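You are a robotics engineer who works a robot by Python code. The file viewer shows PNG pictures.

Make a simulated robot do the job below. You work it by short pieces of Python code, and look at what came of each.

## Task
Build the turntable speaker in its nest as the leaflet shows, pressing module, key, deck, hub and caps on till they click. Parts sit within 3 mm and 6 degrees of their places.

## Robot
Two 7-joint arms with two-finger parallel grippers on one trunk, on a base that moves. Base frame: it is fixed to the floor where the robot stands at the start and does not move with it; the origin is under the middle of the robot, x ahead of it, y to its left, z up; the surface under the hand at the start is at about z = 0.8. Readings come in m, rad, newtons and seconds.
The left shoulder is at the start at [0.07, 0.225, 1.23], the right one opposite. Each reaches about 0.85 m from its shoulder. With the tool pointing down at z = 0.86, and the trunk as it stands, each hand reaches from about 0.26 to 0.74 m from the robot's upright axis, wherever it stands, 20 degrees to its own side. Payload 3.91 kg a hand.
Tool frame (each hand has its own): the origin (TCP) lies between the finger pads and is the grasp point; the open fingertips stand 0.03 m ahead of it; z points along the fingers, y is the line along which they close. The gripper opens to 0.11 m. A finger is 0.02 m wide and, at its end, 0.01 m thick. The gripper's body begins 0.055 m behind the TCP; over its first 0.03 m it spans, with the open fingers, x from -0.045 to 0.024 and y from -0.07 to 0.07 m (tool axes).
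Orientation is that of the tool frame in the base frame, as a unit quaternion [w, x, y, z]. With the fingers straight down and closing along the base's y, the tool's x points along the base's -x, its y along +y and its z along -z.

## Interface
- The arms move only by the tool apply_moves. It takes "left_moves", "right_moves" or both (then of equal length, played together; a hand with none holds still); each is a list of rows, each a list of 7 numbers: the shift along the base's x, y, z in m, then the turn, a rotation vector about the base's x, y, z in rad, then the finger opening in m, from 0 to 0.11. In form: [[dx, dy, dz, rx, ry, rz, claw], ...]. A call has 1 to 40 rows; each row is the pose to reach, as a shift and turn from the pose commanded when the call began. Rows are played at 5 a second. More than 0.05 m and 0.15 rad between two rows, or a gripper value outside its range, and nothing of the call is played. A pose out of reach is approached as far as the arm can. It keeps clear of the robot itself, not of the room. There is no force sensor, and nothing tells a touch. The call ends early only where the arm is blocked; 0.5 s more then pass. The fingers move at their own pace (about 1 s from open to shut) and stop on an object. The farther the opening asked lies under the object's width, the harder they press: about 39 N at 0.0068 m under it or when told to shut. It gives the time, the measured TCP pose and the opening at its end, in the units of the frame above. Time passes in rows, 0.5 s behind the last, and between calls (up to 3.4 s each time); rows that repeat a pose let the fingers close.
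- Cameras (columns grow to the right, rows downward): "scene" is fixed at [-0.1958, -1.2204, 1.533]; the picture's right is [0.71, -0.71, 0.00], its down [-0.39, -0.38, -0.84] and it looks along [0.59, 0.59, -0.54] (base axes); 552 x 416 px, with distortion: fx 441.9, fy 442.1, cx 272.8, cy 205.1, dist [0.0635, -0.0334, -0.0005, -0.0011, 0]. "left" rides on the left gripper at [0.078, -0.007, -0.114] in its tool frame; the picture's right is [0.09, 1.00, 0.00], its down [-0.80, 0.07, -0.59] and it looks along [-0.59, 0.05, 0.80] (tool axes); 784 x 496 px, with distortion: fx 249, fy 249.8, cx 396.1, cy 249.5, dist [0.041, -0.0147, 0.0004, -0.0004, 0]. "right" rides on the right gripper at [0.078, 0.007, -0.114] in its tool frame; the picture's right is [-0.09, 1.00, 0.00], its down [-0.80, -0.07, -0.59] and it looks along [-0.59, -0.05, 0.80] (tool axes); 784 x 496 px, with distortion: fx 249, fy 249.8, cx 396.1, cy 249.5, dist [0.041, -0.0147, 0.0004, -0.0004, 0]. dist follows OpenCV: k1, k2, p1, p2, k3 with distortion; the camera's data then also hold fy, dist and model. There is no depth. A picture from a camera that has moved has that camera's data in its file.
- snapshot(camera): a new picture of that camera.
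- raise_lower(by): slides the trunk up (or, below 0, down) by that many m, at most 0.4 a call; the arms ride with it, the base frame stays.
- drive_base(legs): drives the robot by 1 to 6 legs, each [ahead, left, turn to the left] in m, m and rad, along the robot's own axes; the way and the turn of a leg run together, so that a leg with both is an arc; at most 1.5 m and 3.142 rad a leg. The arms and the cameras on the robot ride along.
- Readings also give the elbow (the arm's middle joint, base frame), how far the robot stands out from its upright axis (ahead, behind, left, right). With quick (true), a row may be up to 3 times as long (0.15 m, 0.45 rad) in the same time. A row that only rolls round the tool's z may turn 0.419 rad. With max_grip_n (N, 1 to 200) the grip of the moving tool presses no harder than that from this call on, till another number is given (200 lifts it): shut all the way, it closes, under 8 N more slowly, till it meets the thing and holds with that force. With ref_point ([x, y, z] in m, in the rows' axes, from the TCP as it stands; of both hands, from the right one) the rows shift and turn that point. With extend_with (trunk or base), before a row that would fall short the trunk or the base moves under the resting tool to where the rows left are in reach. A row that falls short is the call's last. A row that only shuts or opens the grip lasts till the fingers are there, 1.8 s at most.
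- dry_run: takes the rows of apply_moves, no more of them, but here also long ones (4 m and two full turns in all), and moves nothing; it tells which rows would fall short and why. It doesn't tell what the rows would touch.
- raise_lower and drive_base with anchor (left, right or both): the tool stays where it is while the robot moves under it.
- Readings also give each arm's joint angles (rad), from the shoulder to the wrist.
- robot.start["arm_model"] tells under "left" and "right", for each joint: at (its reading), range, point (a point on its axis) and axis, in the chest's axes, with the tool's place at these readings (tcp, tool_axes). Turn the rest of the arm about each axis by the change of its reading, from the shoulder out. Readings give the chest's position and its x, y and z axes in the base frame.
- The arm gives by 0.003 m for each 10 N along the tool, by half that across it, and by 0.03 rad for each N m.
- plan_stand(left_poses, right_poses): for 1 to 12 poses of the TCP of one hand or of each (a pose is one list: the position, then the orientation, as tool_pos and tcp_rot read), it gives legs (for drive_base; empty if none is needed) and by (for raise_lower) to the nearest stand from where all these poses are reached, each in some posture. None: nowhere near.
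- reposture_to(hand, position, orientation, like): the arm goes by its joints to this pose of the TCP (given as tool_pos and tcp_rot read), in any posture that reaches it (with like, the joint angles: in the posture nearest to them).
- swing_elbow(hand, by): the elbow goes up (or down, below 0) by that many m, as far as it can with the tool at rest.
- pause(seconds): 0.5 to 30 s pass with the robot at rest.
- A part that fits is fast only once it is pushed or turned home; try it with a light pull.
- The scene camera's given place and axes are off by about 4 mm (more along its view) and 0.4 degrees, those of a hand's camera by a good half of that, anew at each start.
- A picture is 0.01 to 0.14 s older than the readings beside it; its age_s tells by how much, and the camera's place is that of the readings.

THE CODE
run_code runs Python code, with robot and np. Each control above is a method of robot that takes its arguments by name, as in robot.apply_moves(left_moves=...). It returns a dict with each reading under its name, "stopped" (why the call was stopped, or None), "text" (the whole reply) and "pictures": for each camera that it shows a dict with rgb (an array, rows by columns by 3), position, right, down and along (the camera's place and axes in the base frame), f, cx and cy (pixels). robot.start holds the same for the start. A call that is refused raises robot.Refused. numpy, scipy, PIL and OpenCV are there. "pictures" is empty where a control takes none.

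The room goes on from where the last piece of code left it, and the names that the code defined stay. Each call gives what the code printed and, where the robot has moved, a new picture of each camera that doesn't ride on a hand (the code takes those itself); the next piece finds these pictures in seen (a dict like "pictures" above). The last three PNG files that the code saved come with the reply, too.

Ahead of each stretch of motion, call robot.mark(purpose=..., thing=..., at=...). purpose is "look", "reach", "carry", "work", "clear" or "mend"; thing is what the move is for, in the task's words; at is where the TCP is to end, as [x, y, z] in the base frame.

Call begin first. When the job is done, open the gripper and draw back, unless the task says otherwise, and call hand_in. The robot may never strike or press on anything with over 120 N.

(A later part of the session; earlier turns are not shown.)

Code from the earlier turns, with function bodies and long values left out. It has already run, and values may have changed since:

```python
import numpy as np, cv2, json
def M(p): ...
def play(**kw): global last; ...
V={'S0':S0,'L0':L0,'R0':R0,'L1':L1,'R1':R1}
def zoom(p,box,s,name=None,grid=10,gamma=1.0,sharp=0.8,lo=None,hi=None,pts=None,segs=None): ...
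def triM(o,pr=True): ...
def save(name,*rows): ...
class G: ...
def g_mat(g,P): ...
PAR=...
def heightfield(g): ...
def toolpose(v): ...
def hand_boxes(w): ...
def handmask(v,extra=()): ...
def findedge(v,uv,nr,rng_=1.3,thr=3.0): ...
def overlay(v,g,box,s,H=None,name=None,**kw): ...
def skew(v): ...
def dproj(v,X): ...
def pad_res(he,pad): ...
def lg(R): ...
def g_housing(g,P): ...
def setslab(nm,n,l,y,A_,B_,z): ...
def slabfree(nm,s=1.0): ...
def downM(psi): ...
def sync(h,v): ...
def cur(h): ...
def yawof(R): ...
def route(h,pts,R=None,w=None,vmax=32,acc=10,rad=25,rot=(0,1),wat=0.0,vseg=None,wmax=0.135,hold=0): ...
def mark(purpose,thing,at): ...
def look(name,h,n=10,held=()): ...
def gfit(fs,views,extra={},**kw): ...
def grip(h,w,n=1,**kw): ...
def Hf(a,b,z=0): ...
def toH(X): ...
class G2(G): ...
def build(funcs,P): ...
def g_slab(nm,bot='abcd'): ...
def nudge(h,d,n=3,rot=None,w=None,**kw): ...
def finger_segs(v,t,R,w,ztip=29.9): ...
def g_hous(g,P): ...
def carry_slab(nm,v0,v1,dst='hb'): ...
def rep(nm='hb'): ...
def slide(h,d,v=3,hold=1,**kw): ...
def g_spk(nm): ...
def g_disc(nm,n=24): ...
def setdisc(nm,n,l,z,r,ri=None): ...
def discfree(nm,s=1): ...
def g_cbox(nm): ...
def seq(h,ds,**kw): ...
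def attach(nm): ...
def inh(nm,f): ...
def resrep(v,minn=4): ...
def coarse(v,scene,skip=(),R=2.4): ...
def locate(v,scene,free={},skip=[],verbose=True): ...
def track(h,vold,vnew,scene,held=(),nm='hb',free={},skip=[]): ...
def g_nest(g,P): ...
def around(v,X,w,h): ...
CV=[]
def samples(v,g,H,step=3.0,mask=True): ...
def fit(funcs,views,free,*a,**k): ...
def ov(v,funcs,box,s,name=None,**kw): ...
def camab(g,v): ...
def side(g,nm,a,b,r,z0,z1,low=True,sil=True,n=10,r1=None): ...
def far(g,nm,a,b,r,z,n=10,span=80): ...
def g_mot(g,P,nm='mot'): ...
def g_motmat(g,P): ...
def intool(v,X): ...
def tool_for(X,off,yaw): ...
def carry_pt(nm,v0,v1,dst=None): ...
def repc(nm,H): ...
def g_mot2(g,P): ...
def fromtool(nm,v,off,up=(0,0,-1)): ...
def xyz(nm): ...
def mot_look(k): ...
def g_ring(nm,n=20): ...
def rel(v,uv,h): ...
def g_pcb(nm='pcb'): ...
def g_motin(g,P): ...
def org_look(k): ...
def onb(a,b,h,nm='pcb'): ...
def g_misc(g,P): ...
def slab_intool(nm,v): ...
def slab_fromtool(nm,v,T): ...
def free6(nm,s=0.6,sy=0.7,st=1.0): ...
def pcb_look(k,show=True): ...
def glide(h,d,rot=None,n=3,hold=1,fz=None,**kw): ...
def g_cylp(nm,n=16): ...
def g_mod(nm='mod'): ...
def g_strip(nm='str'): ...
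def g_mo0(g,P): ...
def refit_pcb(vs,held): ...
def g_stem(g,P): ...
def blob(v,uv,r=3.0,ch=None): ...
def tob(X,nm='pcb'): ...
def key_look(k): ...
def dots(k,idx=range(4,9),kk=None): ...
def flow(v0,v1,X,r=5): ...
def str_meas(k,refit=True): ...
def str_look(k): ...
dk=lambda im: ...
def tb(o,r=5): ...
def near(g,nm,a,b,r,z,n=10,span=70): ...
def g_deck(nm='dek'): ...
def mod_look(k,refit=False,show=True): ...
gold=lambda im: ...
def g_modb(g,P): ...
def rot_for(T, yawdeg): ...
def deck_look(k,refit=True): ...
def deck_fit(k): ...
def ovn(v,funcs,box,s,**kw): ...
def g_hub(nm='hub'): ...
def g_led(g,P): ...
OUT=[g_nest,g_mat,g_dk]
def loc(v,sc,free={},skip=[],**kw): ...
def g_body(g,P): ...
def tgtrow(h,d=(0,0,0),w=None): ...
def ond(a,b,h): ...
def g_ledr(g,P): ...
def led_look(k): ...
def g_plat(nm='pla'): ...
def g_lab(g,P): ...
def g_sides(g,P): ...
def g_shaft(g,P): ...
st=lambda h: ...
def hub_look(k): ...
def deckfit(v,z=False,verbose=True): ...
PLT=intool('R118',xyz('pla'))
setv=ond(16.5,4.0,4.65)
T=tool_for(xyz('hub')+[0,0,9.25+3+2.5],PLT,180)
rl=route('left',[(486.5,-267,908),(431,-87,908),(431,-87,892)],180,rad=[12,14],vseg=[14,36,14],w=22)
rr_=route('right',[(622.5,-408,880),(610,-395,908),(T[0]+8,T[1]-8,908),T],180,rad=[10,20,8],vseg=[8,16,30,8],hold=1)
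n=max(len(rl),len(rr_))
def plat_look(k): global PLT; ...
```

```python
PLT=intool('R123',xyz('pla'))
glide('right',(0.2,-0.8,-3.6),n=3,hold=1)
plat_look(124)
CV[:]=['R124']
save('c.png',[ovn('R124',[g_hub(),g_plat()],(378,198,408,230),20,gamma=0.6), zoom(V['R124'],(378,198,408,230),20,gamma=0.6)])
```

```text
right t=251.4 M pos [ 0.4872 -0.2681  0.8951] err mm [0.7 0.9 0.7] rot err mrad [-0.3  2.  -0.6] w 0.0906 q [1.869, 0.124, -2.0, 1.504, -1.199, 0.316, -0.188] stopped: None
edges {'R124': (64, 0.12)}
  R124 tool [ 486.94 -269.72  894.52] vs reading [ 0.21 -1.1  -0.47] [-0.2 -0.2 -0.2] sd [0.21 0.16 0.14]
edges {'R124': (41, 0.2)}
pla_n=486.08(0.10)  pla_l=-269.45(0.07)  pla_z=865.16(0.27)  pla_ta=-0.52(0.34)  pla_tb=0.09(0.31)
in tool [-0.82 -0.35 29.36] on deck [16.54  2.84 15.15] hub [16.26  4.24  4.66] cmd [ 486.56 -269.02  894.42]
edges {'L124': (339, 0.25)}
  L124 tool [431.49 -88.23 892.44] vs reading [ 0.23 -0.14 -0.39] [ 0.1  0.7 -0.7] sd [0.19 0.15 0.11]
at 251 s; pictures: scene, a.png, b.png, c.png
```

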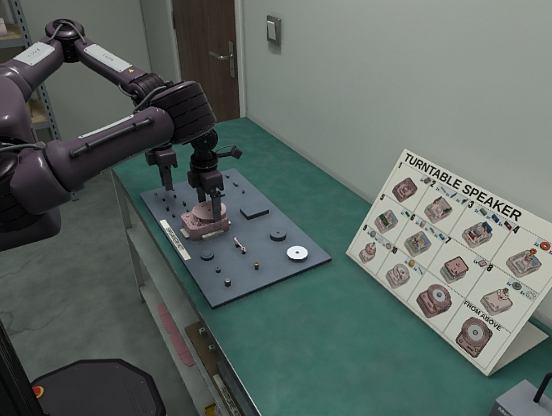

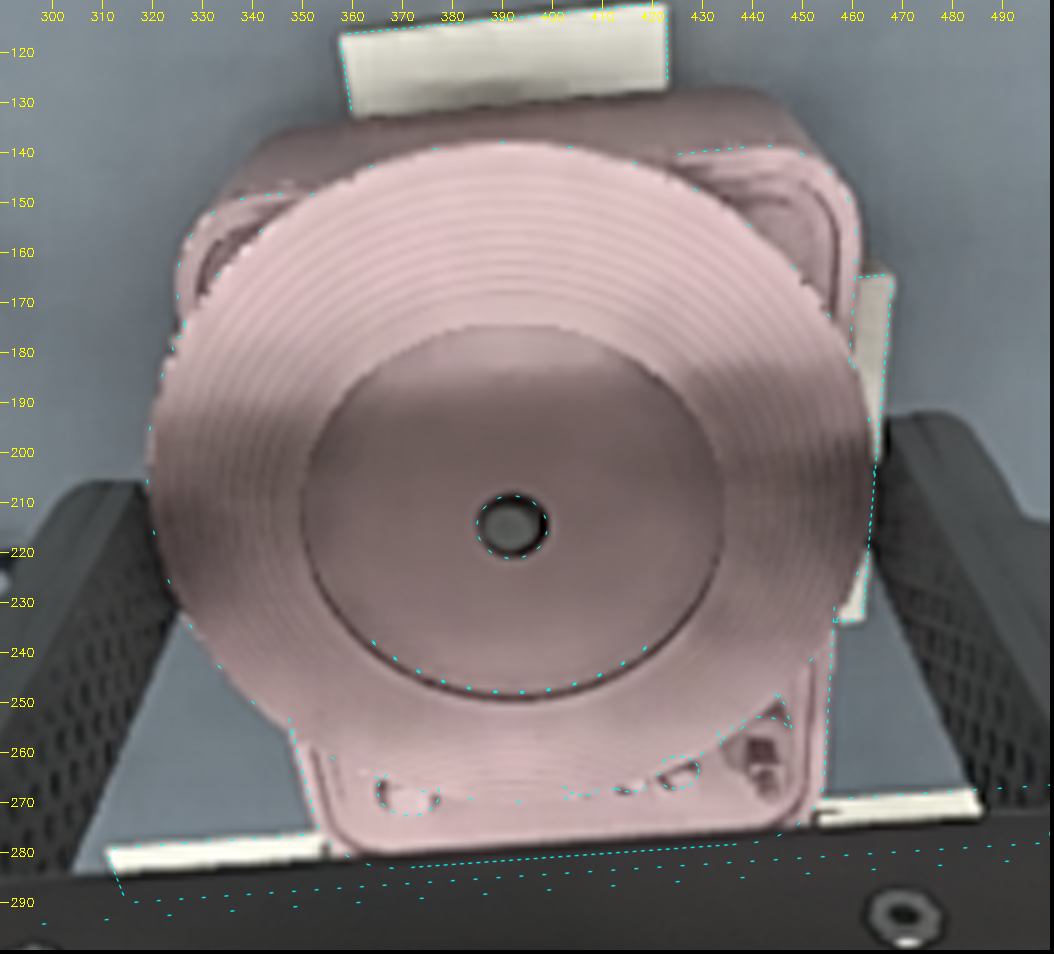

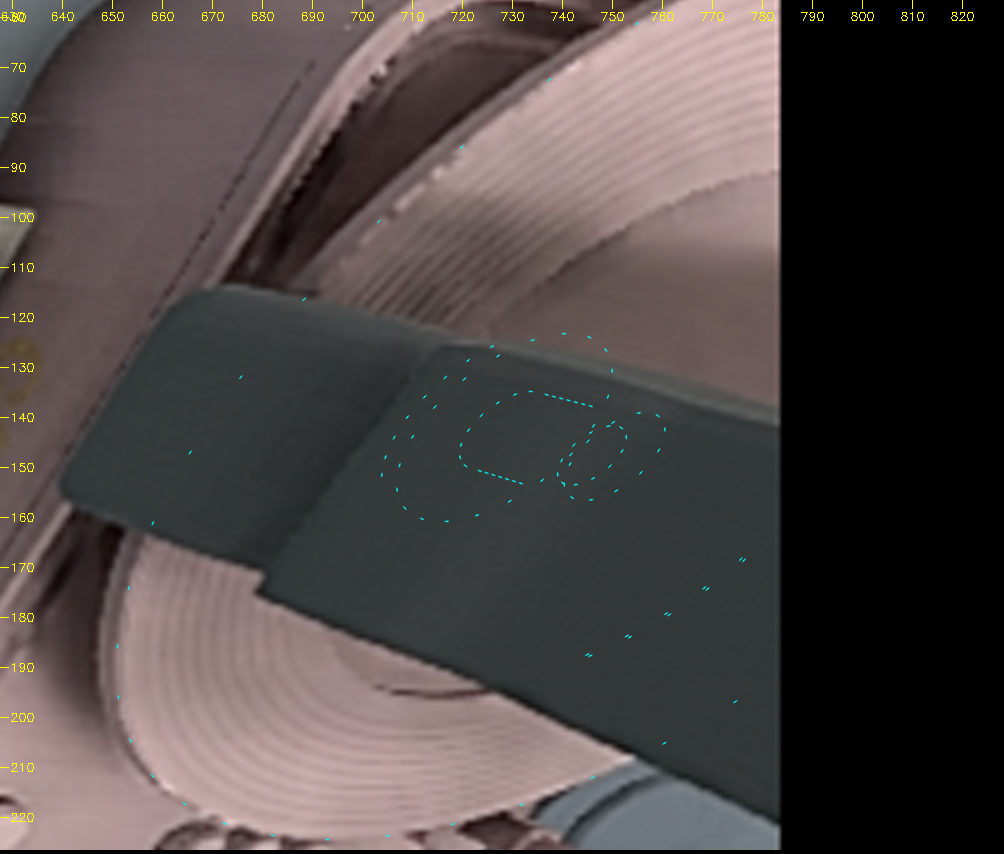

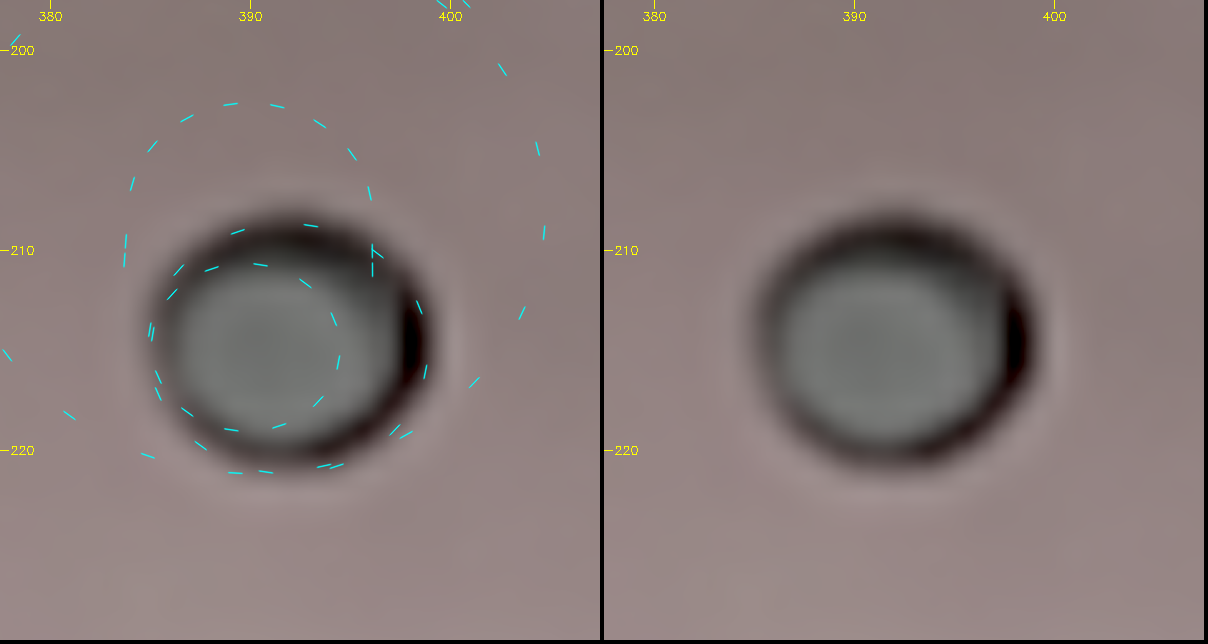

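```python
glide('right',(-0.2,0.7,-4.5),n=3,hold=1)
plat_look(125)
CV[:]=['R125']
save('c.png',[ovn('R125',[g_hub(),g_plat()],(378,198,408,230),20,gamma=0.6), zoom(V['R125'],(378,198,408,230),20,gamma=0.6)])
```

```text
right t=252.3 M pos [ 0.4867 -0.269   0.8904] err mm [ 0.4 -0.7  0.5] rot err mrad [-0.3  2.  -0.6] w 0.0906 q [1.861, 0.119, -2.004, 1.497, -1.194, 0.311, -0.188] stopped: None
edges {'R125': (63, 0.11)}
  R125 tool [ 487.34 -268.68  890.14] vs reading [ 0.67 -0.74  0.18] [-1.6 -0.1  0. ] sd [0.21 0.15 0.15]
edges {'R125': (39, 0.2)}
pla_n=486.51(0.11)  pla_l=-268.42(0.08)  pla_z=861.00(0.29)  pla_ta=-0.53(0.34)  pla_tb=0.10(0.30)
in tool [-0.78 -0.34 29.14] on deck [16.97  3.87 10.98] hub [16.26  4.24  4.66] cmd [ 486.36 -268.32  889.92]
edges {'L125': (337, 0.25)}
  L125 tool [431.47 -88.27 892.43] vs reading [ 0.1  -0.2  -0.39] [ 0.1  0.7 -0.2] sd [0.2  0.15 0.11]
at 252 s; pictures: scene, a.png, b.png, c.png
```

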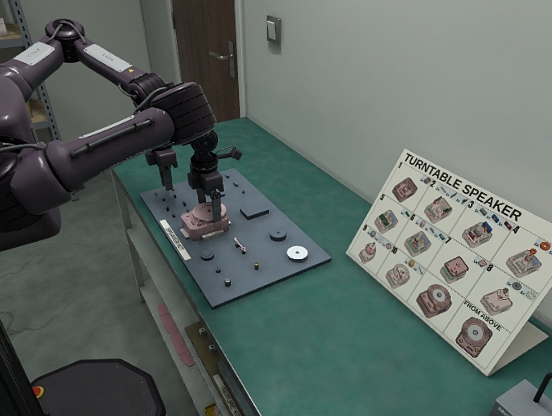

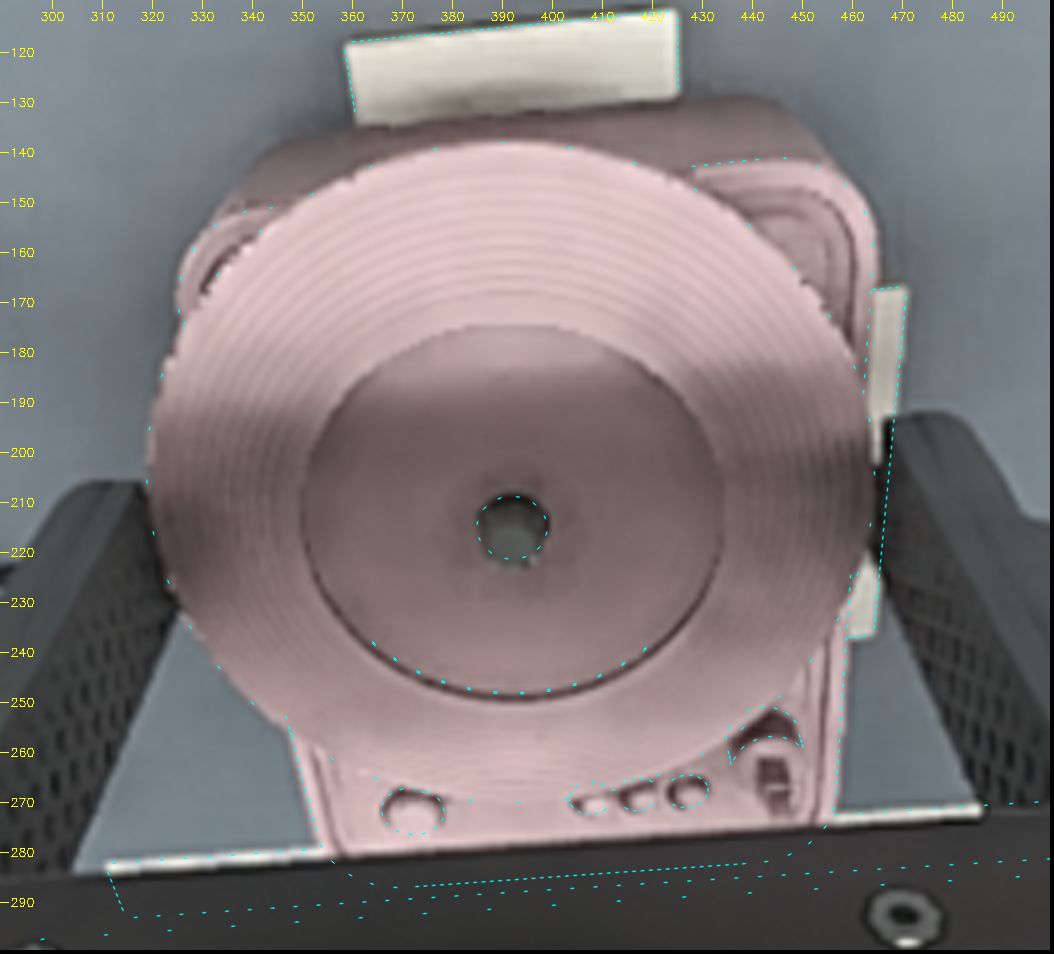

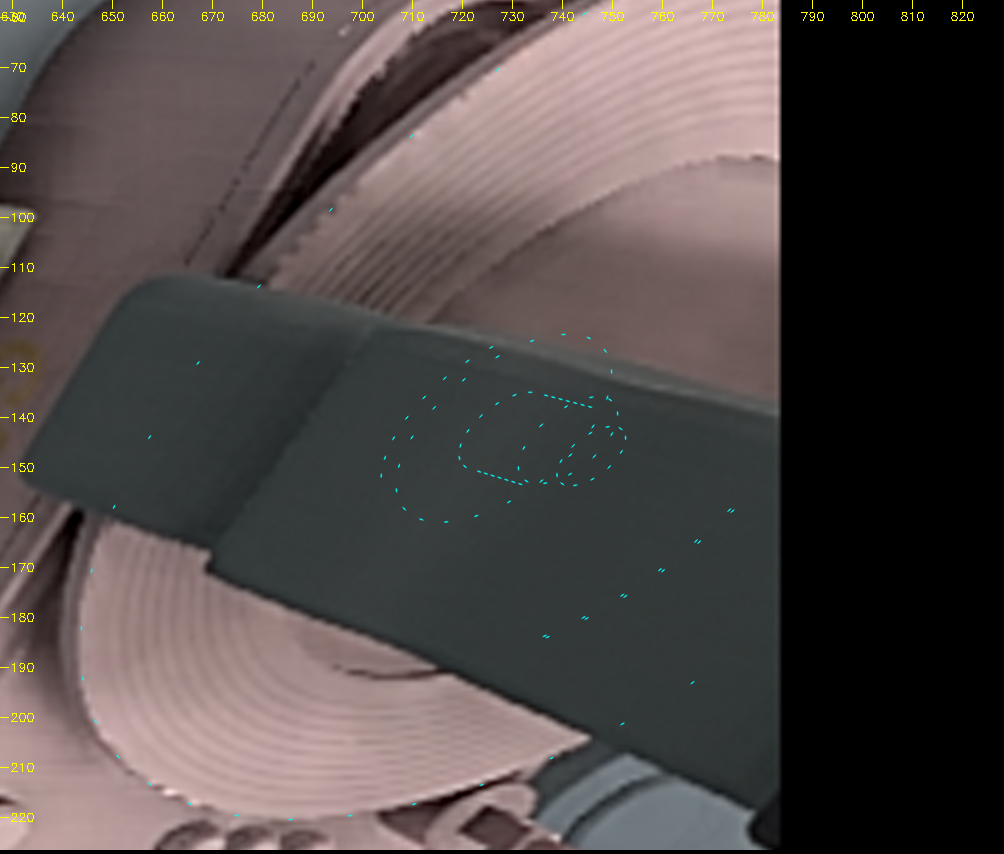

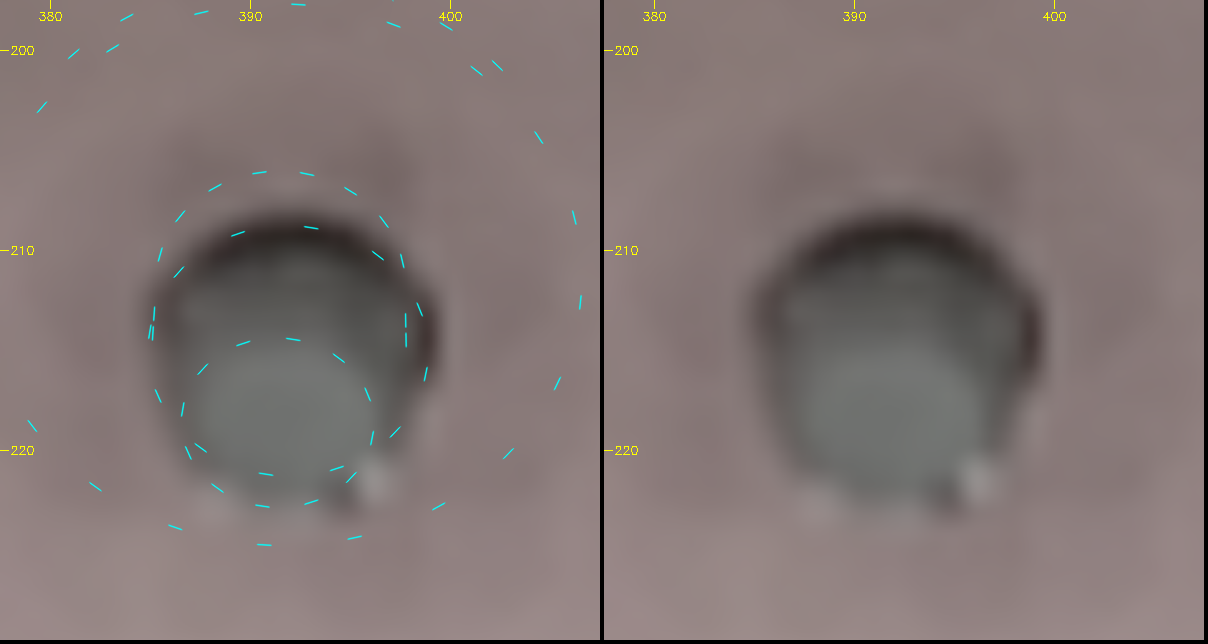

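```python
PLT=intool('R125',xyz('pla'))
glide('right',(-0.2,0.0,-4.2),n=3,hold=1)
plat_look(126)
CV[:]=['R126','L126']
fit([g_plat()],['R126','L126'],{'pla_n':1.5,'pla_l':1.5,'pla_z':1.0,'pla_ta':1,'pla_tb':1},pose_free=[],skip=['pla_rec','pla_hole'],rngs=(1.5,1.2,1),occl=False)
print('in tool',intool('R126',xyz('pla')),'on deck',np.round(tob(xyz('pla'),'dek'),2))
```

```text
right t=253.2 M pos [ 0.486  -0.2686  0.8871] err mm [-0.2 -0.2  1.4] rot err mrad [-2.  -0.3 -0.6] w 0.0906 q [1.855, 0.115, -2.007, 1.496, -1.192, 0.305, -0.187] stopped: None
edges {'R126': (59, 0.11)}
  R126 tool [ 486.78 -268.54  887.39] vs reading [-0.   -0.92  0.43] [-0.2  0.1 -0.3] sd [0.21 0.16 0.15]
edges {'R126': (38, 0.32)}
pla_n=486.06(0.11)  pla_l=-268.32(0.08)  pla_z=858.32(0.30)  pla_ta=-0.21(0.37)  pla_tb=-0.41(0.31)
in tool [-0.74 -0.32 29.07] on deck [16.52  3.97  8.31] hub [16.26  4.24  4.66] cmd [ 486.16 -268.32  885.72]
edges {'L126': (338, 0.23)}
  L126 tool [431.2  -88.45 892.75] vs reading [ 0.12 -0.2  -0.31] [-0.4  0.4 -0.4] sd [0.2  0.15 0.11]
edges {'R126': (29, 0.22), 'L126': (18, 0.18)}
pla_n=486.10(0.07)  pla_l=-268.24(0.07)  pla_z=858.26(0.17)  pla_ta=-0.12(0.20)  pla_tb=-0.36(0.23)
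in tool [-0.71 -0.4  29.13] on deck [16.55  4.05  8.25]
at 253 s; pictures: scene, a.png, b.png
```

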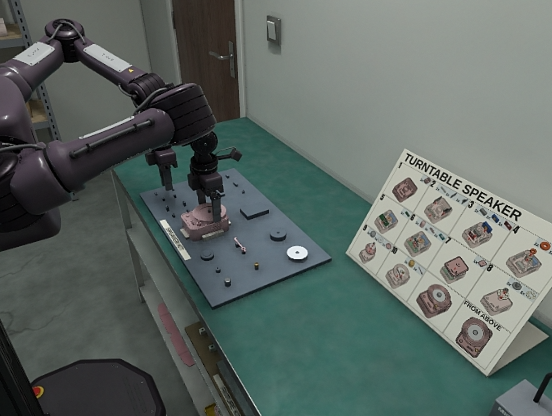

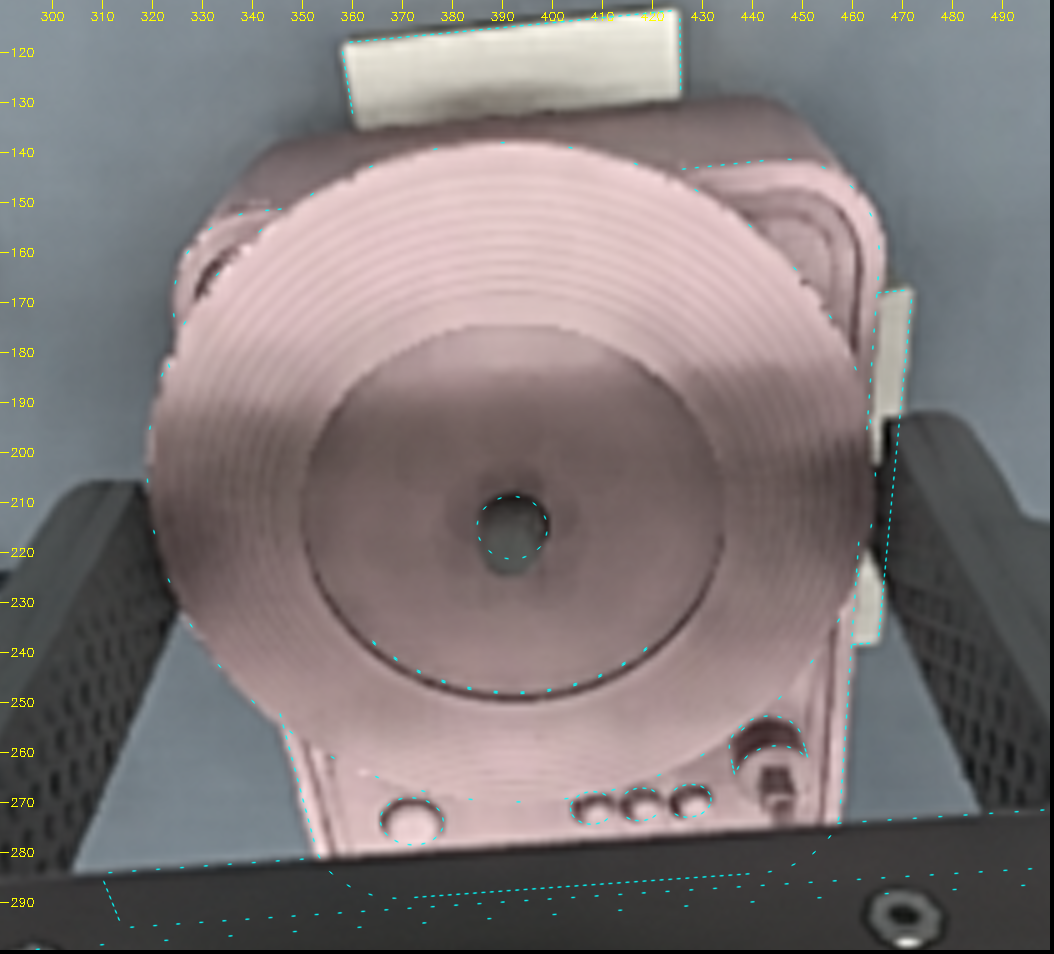

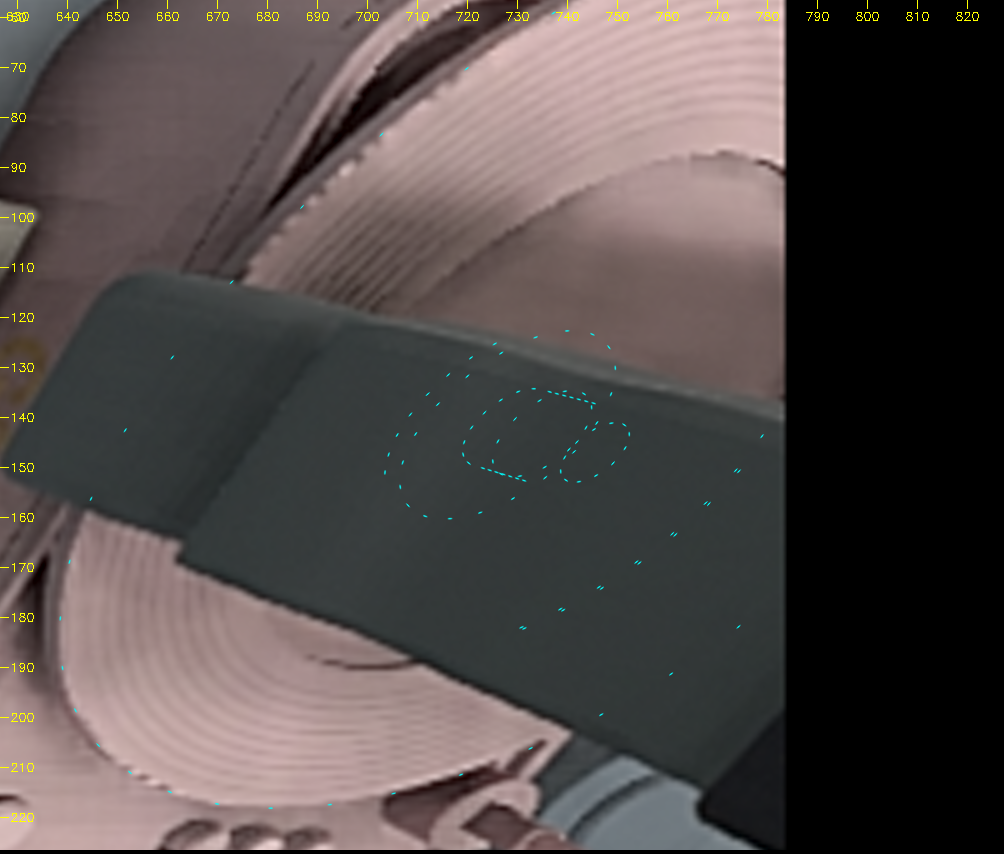

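```python
mark('clear','platter',(486.2,-268.3,903))
grip('right',103)
look('R127','right'); loc('R127',OUT); look('L127','left'); loc('L127',OUT)
CV[:]=['R127','L127']
fit([g_plat()],['R127','L127'],{'pla_n':1.5,'pla_l':1.5,'pla_z':1.0,'pla_ta':1,'pla_tb':1},pose_free=[],skip=['pla_rec','pla_hole'],rngs=(1.5,1.2,1),occl=False)
print('on deck',np.round(tob(xyz('pla'),'dek'),2))
T=tool_for(xyz('lab'),(0,0.1,32.2+4),180); print(T)
rr_=route('right',[(486.2,-268.3,904),(T[0]-12,T[1]+20,885),T],180,rad=[12,18],vseg=[12,38,12],w=66,wat=0.15,hold=1)
mark('reach','label disc',T-[0,0,6])
play(right=rr_)
def g_stp(g,P): pass
look('R128','right'); loc('R128',[g_nest,g_mat])
CV[:]=['R128']; fit([g_lab],['R128'],{'lab_n':1.5,'lab_l':1.5,'lab_z':0.7},pose_free=[],rngs=(2.5,1.5,1),occl=False,skip=['lab_i'])
print(intool('R128',xyz('lab')))
save('a.png',[ov('R128',[g_nest,g_mat,g_lab],(300,130,490,290),6,gamma=0.9)])
save('b.png',[ov('R128',[g_nest,g_mat,g_lab],(0,0,784,496),1.5)])
```

```text
right t=254.3 M pos [ 0.4854 -0.2677  0.8866] err mm [-0.8  0.6  0.9] rot err mrad [-5.9 -0.8 -0.6] w 0.1036 q [1.852, 0.115, -2.009, 1.496, -1.19, 0.304, -0.187] stopped: None
edges {'R127': (194, 0.37)}
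  R127 tool [ 486.59 -268.43  885.48] vs reading [ 1.25 -0.84 -1.35] [ 0.7 -0.2  0.4] sd [0.17 0.11 0.13]
edges {'L127': (323, 0.26)}
  L127 tool [431.35 -88.31 892.61] vs reading [ 0.13 -0.21 -0.31] [-0.3  0.5 -0.5] sd [0.2  0.15 0.11]
edges {'R127': (36, 0.2), 'L127': (17, 0.13)}
pla_n=486.10(0.07)  pla_l=-268.37(0.06)  pla_z=858.27(0.15)  pla_ta=-0.17(0.18)  pla_tb=-0.16(0.20)
on deck [16.55  3.91  8.26]
[ 621.16574563 -501.42392406  857.73828266]
right t=257.8 M pos [ 0.6213 -0.4998  0.8579] err mm [0.2 1.6 0.2] rot err mrad [-9.9 -1.3 -0.8] w 0.0656 q [1.772, 0.367, -2.222, 1.028, -1.157, 0.443, -0.867] stopped: None
edges {'R128': (28, 0.26)}
  R128 tool [ 620.58 -500.66  857.94] vs reading [-1.1  -0.15  0.07] [-0.   0.1 -0.7] sd [0.21 0.28 0.59]
edges {'R128': (24, 0.13)}
lab_n=620.83(0.15)  lab_l=-501.78(0.08)  lab_z=821.96(0.29)
[ 0.24  0.77 35.99]
at 258 s; pictures: scene, a.png, b.png
```

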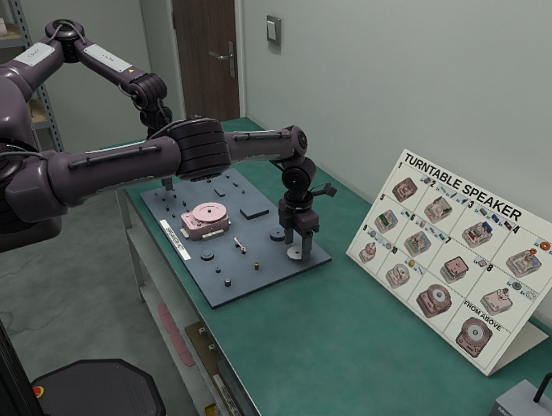

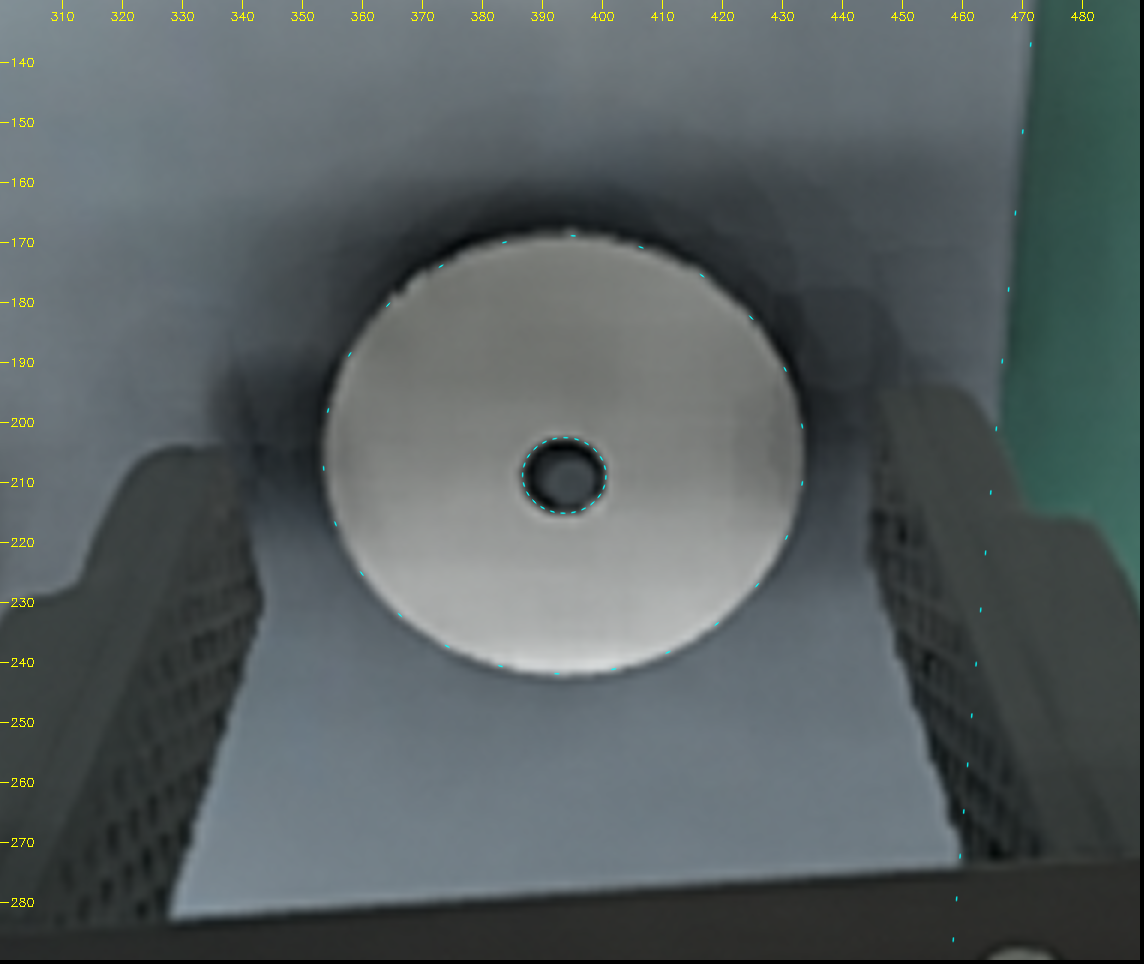

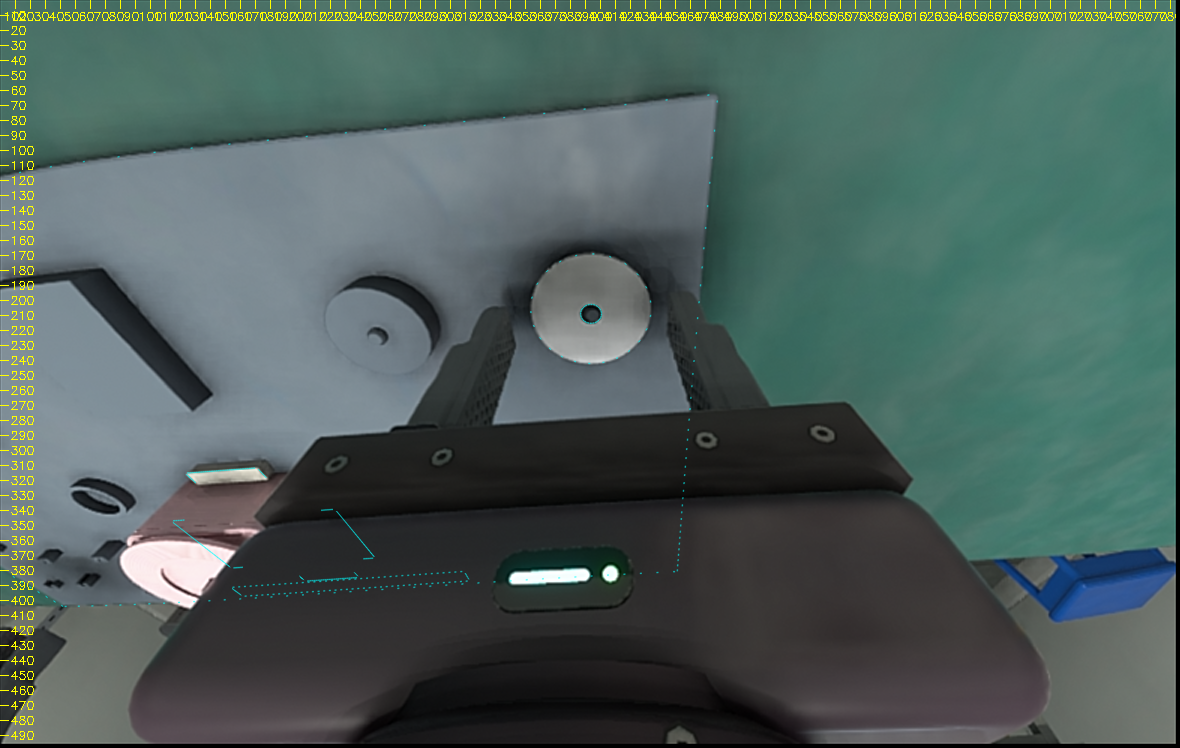

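```python
glide('right',(0.2,-0.5,-6.0),rot=(4,0,0),n=3,hold=1)
look('R129','right'); loc('R129',[g_nest,g_mat,g_lab],skip=['lab_i'])
print(intool('R129',xyz('lab')))
look('L129','left'); loc('L129',OUT)
save('a.png',[zoom(V['L129'],(620,10,784,260),5,gamma=0.9)])
```

```text
right t=258.7 M pos [ 0.6198 -0.5017  0.8523] err mm [-1.5  0.2  0.6] rot err mrad [-7.4 -4.5 -2.8] w 0.0656 q [1.763, 0.377, -2.217, 1.037, -1.143, 0.433, -0.864] stopped: None
edges {'R129': (52, 0.17)}
  R129 tool [ 619.52 -500.88  852.46] vs reading [-0.82  0.36  0.61] [ 0.  -0.3 -0.4] sd [0.19 0.2  0.2 ]
[ 1.21  0.8  30.5 ]
edges {'L129': (363, 0.24)}
  L129 tool [431.61 -89.16 892.76] vs reading [ 0.81 -0.01 -0.44] [-0.   1.5  0.8] sd [0.19 0.15 0.11]
at 259 s; pictures: scene, a.png
```

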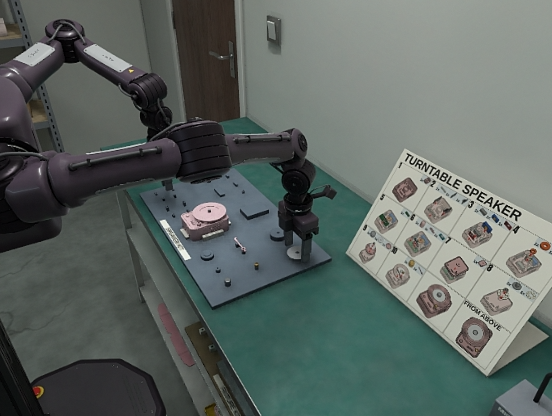

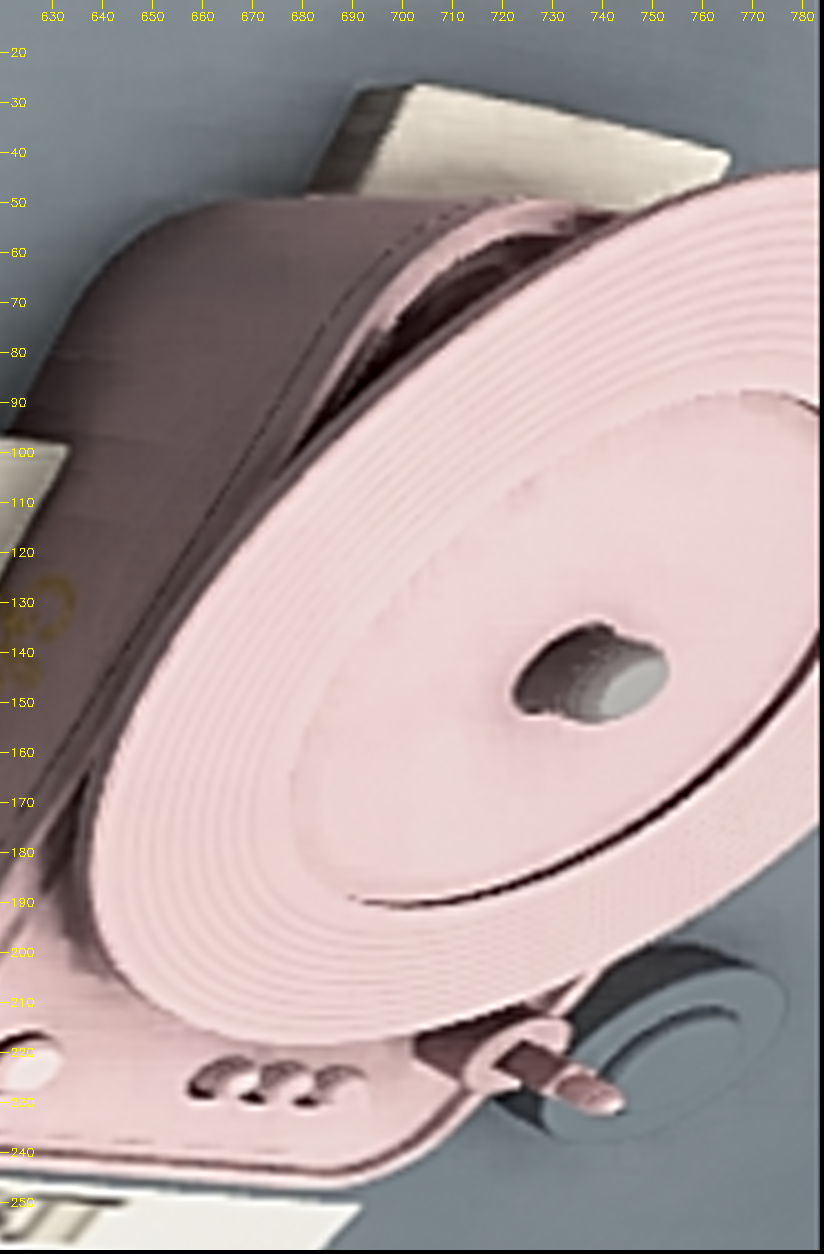

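```python
nudge('right',(0.7,-0.4,-0.7),n=2)
grip('right',0)
look('R130','right'); loc('R130',[g_nest,g_mat])
CV[:]=['R130']; fit([g_lab],['R130'],{'lab_n':1.5,'lab_l':1.5,'lab_z':0.7},pose_free=[],rngs=(2.5,1.5,1),occl=False,skip=['lab_i'])
LBT=intool('R130',xyz('lab')); print(LBT)
save('a.png',[ov('R130',[g_nest,g_mat,g_lab],(320,150,470,270),7,gamma=0.9)])
# platter recess + hub from L129, R127
PAR['pl_rr']=26.8; PAR['pl_d']=1.1
CV[:]=['L129','R127']
def g_rec(g,P):
    z=P['pla_z']; g.frame(P['pla_n'],P['pla_l'],0,P['pla_ta'],P['pla_tb'],z)
    far(g,'rec',0,0,P['pl_rr'],z,n=12,span=50); far(g,'recb',0,0,P['pl_rr'],z-P['pl_d'],n=12,span=50); near(g,'recn',0,0,P['pl_rr'],z,n=12,span=60); near(g,'hole',0,0,P['pl_ri'],z-P['pl_d'],n=8,span=60)
fit([g_rec],['L129','R127'],{'pl_rr':1,'pl_d':1},pose_free=[],rngs=(1.2,1),occl=False)
CV[:]=['L129']
save('b.png',[ovn('L129',[g_rec,g_hub()],(670,80,784,200),8,gamma=0.9)])
```

```text
right t=259.2 M pos [ 0.6212 -0.502   0.8521] err mm [-0.9  0.4  1.1] rot err mrad [-5.5 -4.2 -2.8] w 0.0656 q [1.759, 0.374, -2.218, 1.03, -1.141, 0.436, -0.867] stopped: None
right t=260.5 M pos [ 0.6213 -0.5023  0.852 ] err mm [-0.8 -0.   1. ] rot err mrad [-2.3  2.2 -2.8] w 0.0516 q [1.758, 0.37, -2.22, 1.019, -1.145, 0.443, -0.873] stopped: None
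edges {'R130': (27, 0.24)}
  R130 tool [ 620.75 -502.1   851.36] vs reading [-0.08  0.28 -0.07] [ 0.1 -0.   0.1] sd [0.2  0.27 0.59]
edges {'R130': (16, 0.25)}
lab_n=621.24(0.18)  lab_l=-501.97(0.12)  lab_z=822.94(0.33)
[ 0.55 -0.12 28.42]
edges {'L129': (33, 0.64), 'R127': (44, 0.42)}
pl_rr=26.81(0.05)  pl_d=1.21(0.06)
at 261 s; pictures: scene, a.png, b.png
```

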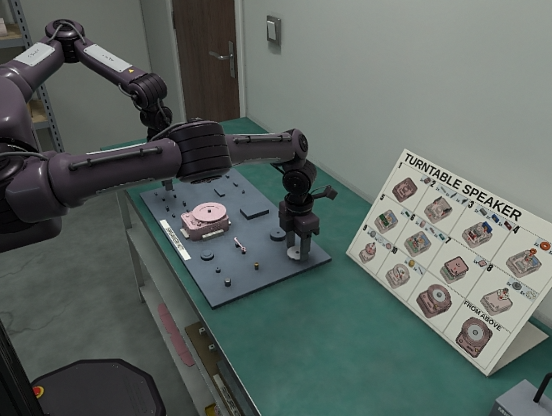

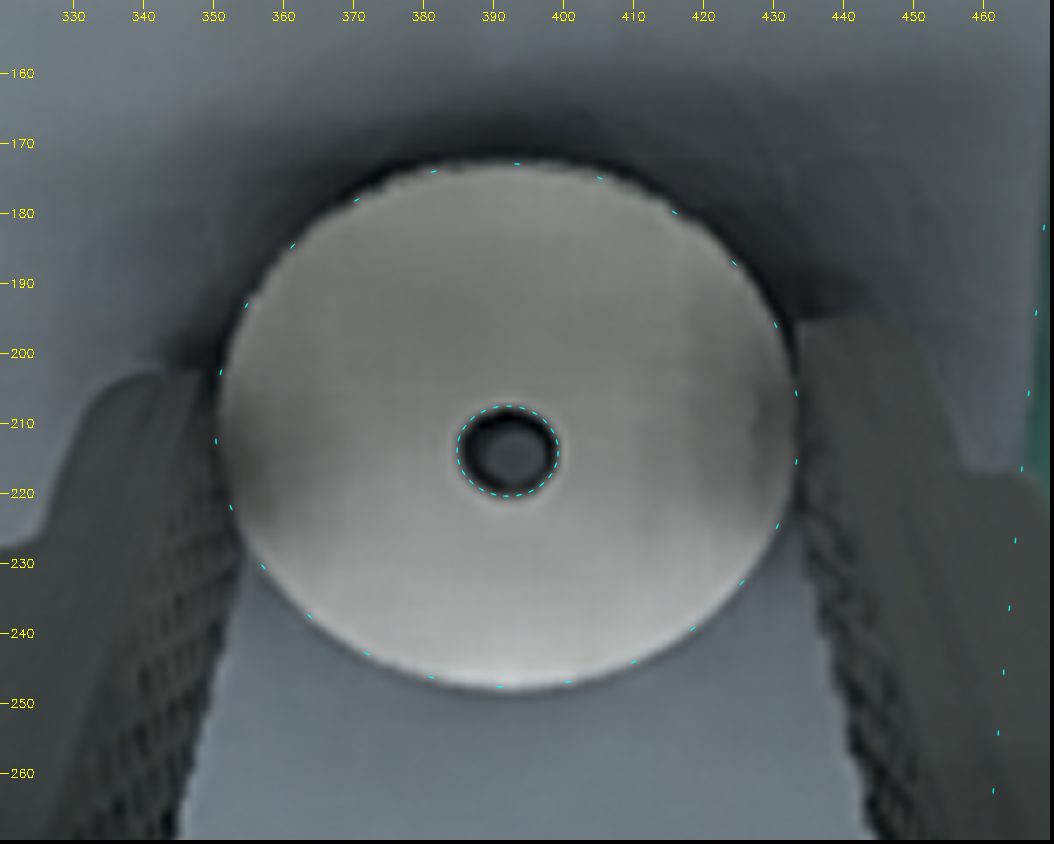

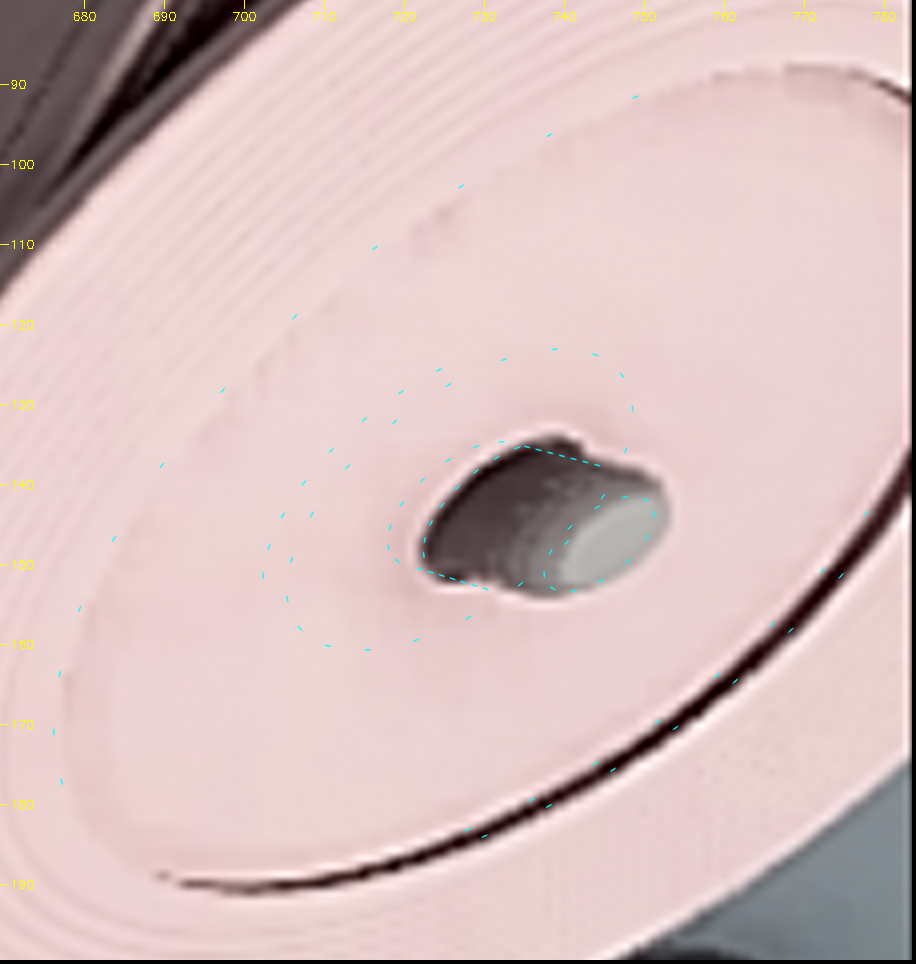

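```python
HUBP=ond(16.5,3.95,4.66); PAR.update({'hub_n':HUBP[0],'hub_l':HUBP[1]})
LBT=np.array([0.3,-0.1,29.0])
T=tool_for(HUBP+[0,0,9.25+3+2.4],LBT,180); print(T)
p0=cur('right')[0]
mark('carry','label disc',T-[0,0,7])
play(right=route('right',[p0+[0,0,22],(p0[0]-20,p0[1]+35,906),(T[0]+7,T[1]-10,906),T],180,rad=[10,20,7],vseg=[8,18,36,7],hold=1))
def lab_look(k):
    R_,L_='R%d'%k,'L%d'%k
    look(R_,'right',held=[(-27.5,27.5,-27.5,27.5,26,33)]); look(L_,'left')
    loc(R_,OUT); V[R_]['held']=(); loc(L_,OUT)
    fromtool('lab',R_,LBT); CV[:]=[R_,L_]
    fit([g_lab],[R_,L_],{'lab_n':1.5,'lab_l':1.5,'lab_z':1.0,'lab_ta':1,'lab_tb':1},pose_free=[],skip=[(L_,'lab_i')],rngs=(2,1.3,1),occl=False)
    print('in tool',intool(R_,xyz('lab')),'on deck',np.round(tob(xyz('lab'),'dek'),2),'hub',np.round(tob(xyz('hub'),'dek'),2),'cmd',np.round(cur('right')[0],2))
    CV[:]=[R_]
    save('a.png',[ov(R_,OUT+[g_lab],(310,130,480,290),4,gamma=0.9),ovn(R_,[g_hub(),g_lab],(378,198,408,230),16,gamma=0.6)])
    CV[:]=[L_]
    save('b.png',[ovn(L_,[g_hub(),g_lab],(650,70,784,220),6,gamma=0.9)])
lab_look(131)
```

```text
[ 485.74403455 -268.43465626  898.32124938]
right t=264.4 M pos [ 0.4839 -0.2676  0.8995] err mm [-1.9  0.9  1.2] rot err mrad [-0.3  2.  -2.8] w 0.0516 q [1.841, 0.138, -1.951, 1.501, -1.246, 0.286, -0.202] stopped: None
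edges {'R131': (186, 0.31)}
  R131 tool [ 484.72 -268.41  898.27] vs reading [ 1.1  -0.71 -0.65] [-0.4  0.1  1.1] sd [0.18 0.11 0.13]
edges {'L131': (348, 0.25)}
  L131 tool [431.44 -88.24 892.51] vs reading [ 0.83 -0.18 -0.37] [-0.3  1.3  0.2] sd [0.2  0.15 0.11]
edges {'R131': (40, 0.23), 'L131': (6, 0.19)}
lab_n=484.81(0.09)  lab_l=-268.36(0.06)  lab_z=869.20(0.18)  lab_ta=0.01(0.35)  lab_tb=-0.13(0.58)
in tool [ 0.15 -0.1  29.08] on deck [15.27  3.93 19.18] hub [16.5   3.95  4.66] cmd [ 485.74 -268.43  898.32]
at 264 s; pictures: scene, a.png, b.png
```

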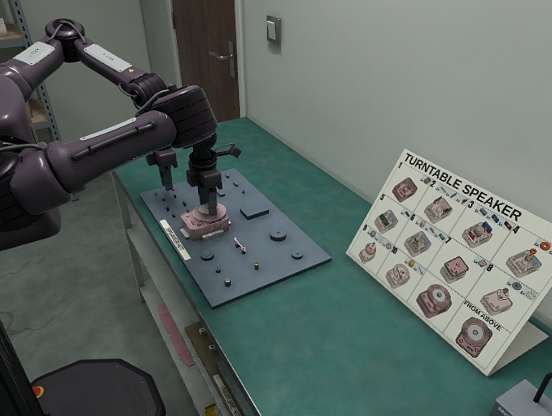

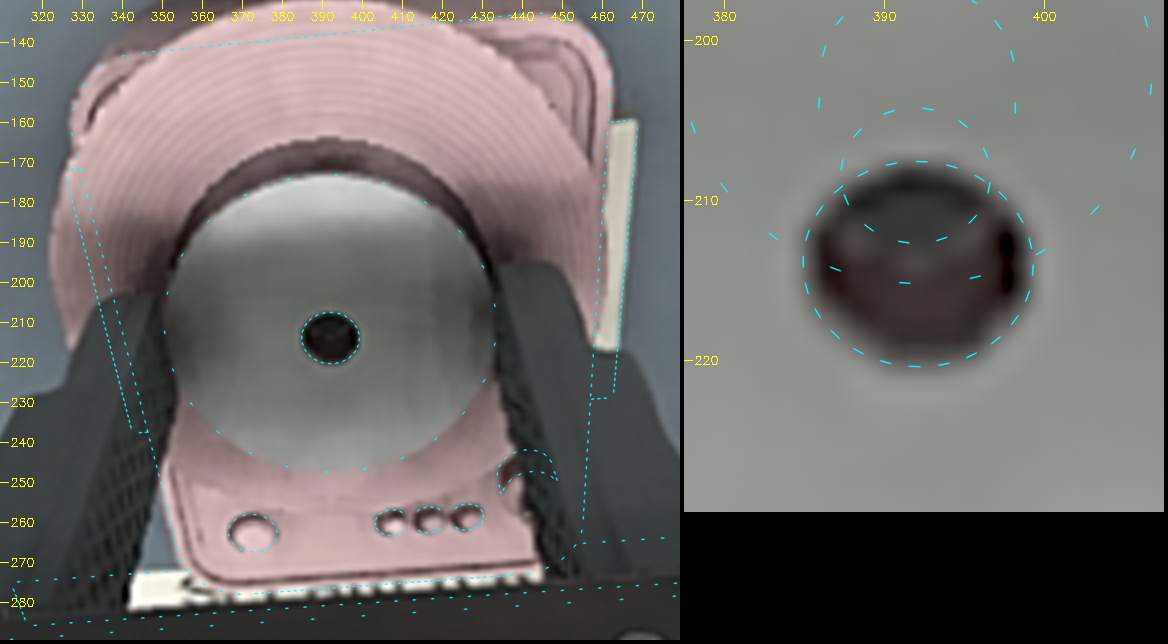

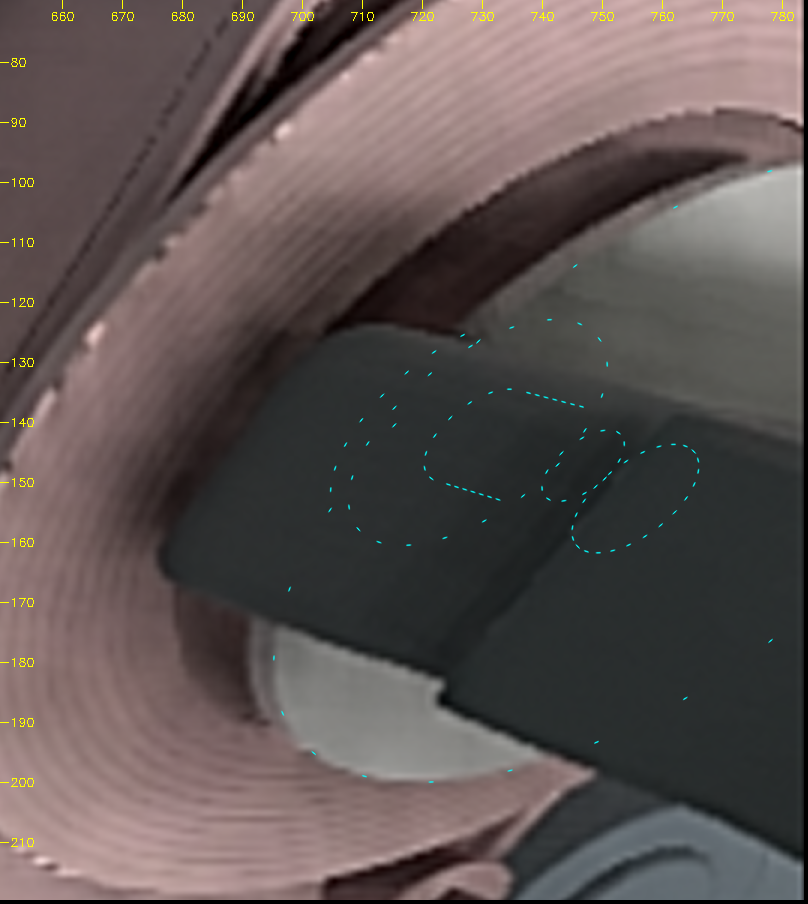

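```python
LBT=intool('R131',xyz('lab'))
glide('right',(0.7,0.1,-4.0),n=3,hold=1)
lab_look(132)
```

```text
right t=265.4 M pos [ 0.4856 -0.2668  0.8958] err mm [-0.8  1.5  1.5] rot err mrad [-0.3  2.  -2.8] w 0.0516 q [1.833, 0.133, -1.955, 1.492, -1.241, 0.283, -0.206] stopped: None
edges {'R132': (183, 0.29)}
  R132 tool [ 486.02 -267.79  894.56] vs reading [ 0.12 -0.76 -0.34] [-0.1  0.1  0.4] sd [0.18 0.11 0.13]
edges {'L132': (352, 0.25)}
  L132 tool [431.41 -88.28 892.49] vs reading [ 0.81 -0.21 -0.39] [-0.3  1.4  0.3] sd [0.19 0.15 0.11]
edges {'R132': (40, 0.14), 'L132': (7, 0.39)}
lab_n=486.11(0.09)  lab_l=-267.76(0.06)  lab_z=865.55(0.17)  lab_ta=-0.04(0.33)  lab_tb=-0.09(0.54)
in tool [ 0.15 -0.08 29.01] on deck [16.57  4.52 15.54] hub [16.5   3.95  4.66] cmd [ 486.44 -268.33  894.32]
at 265 s; pictures: scene, a.png, b.png
```

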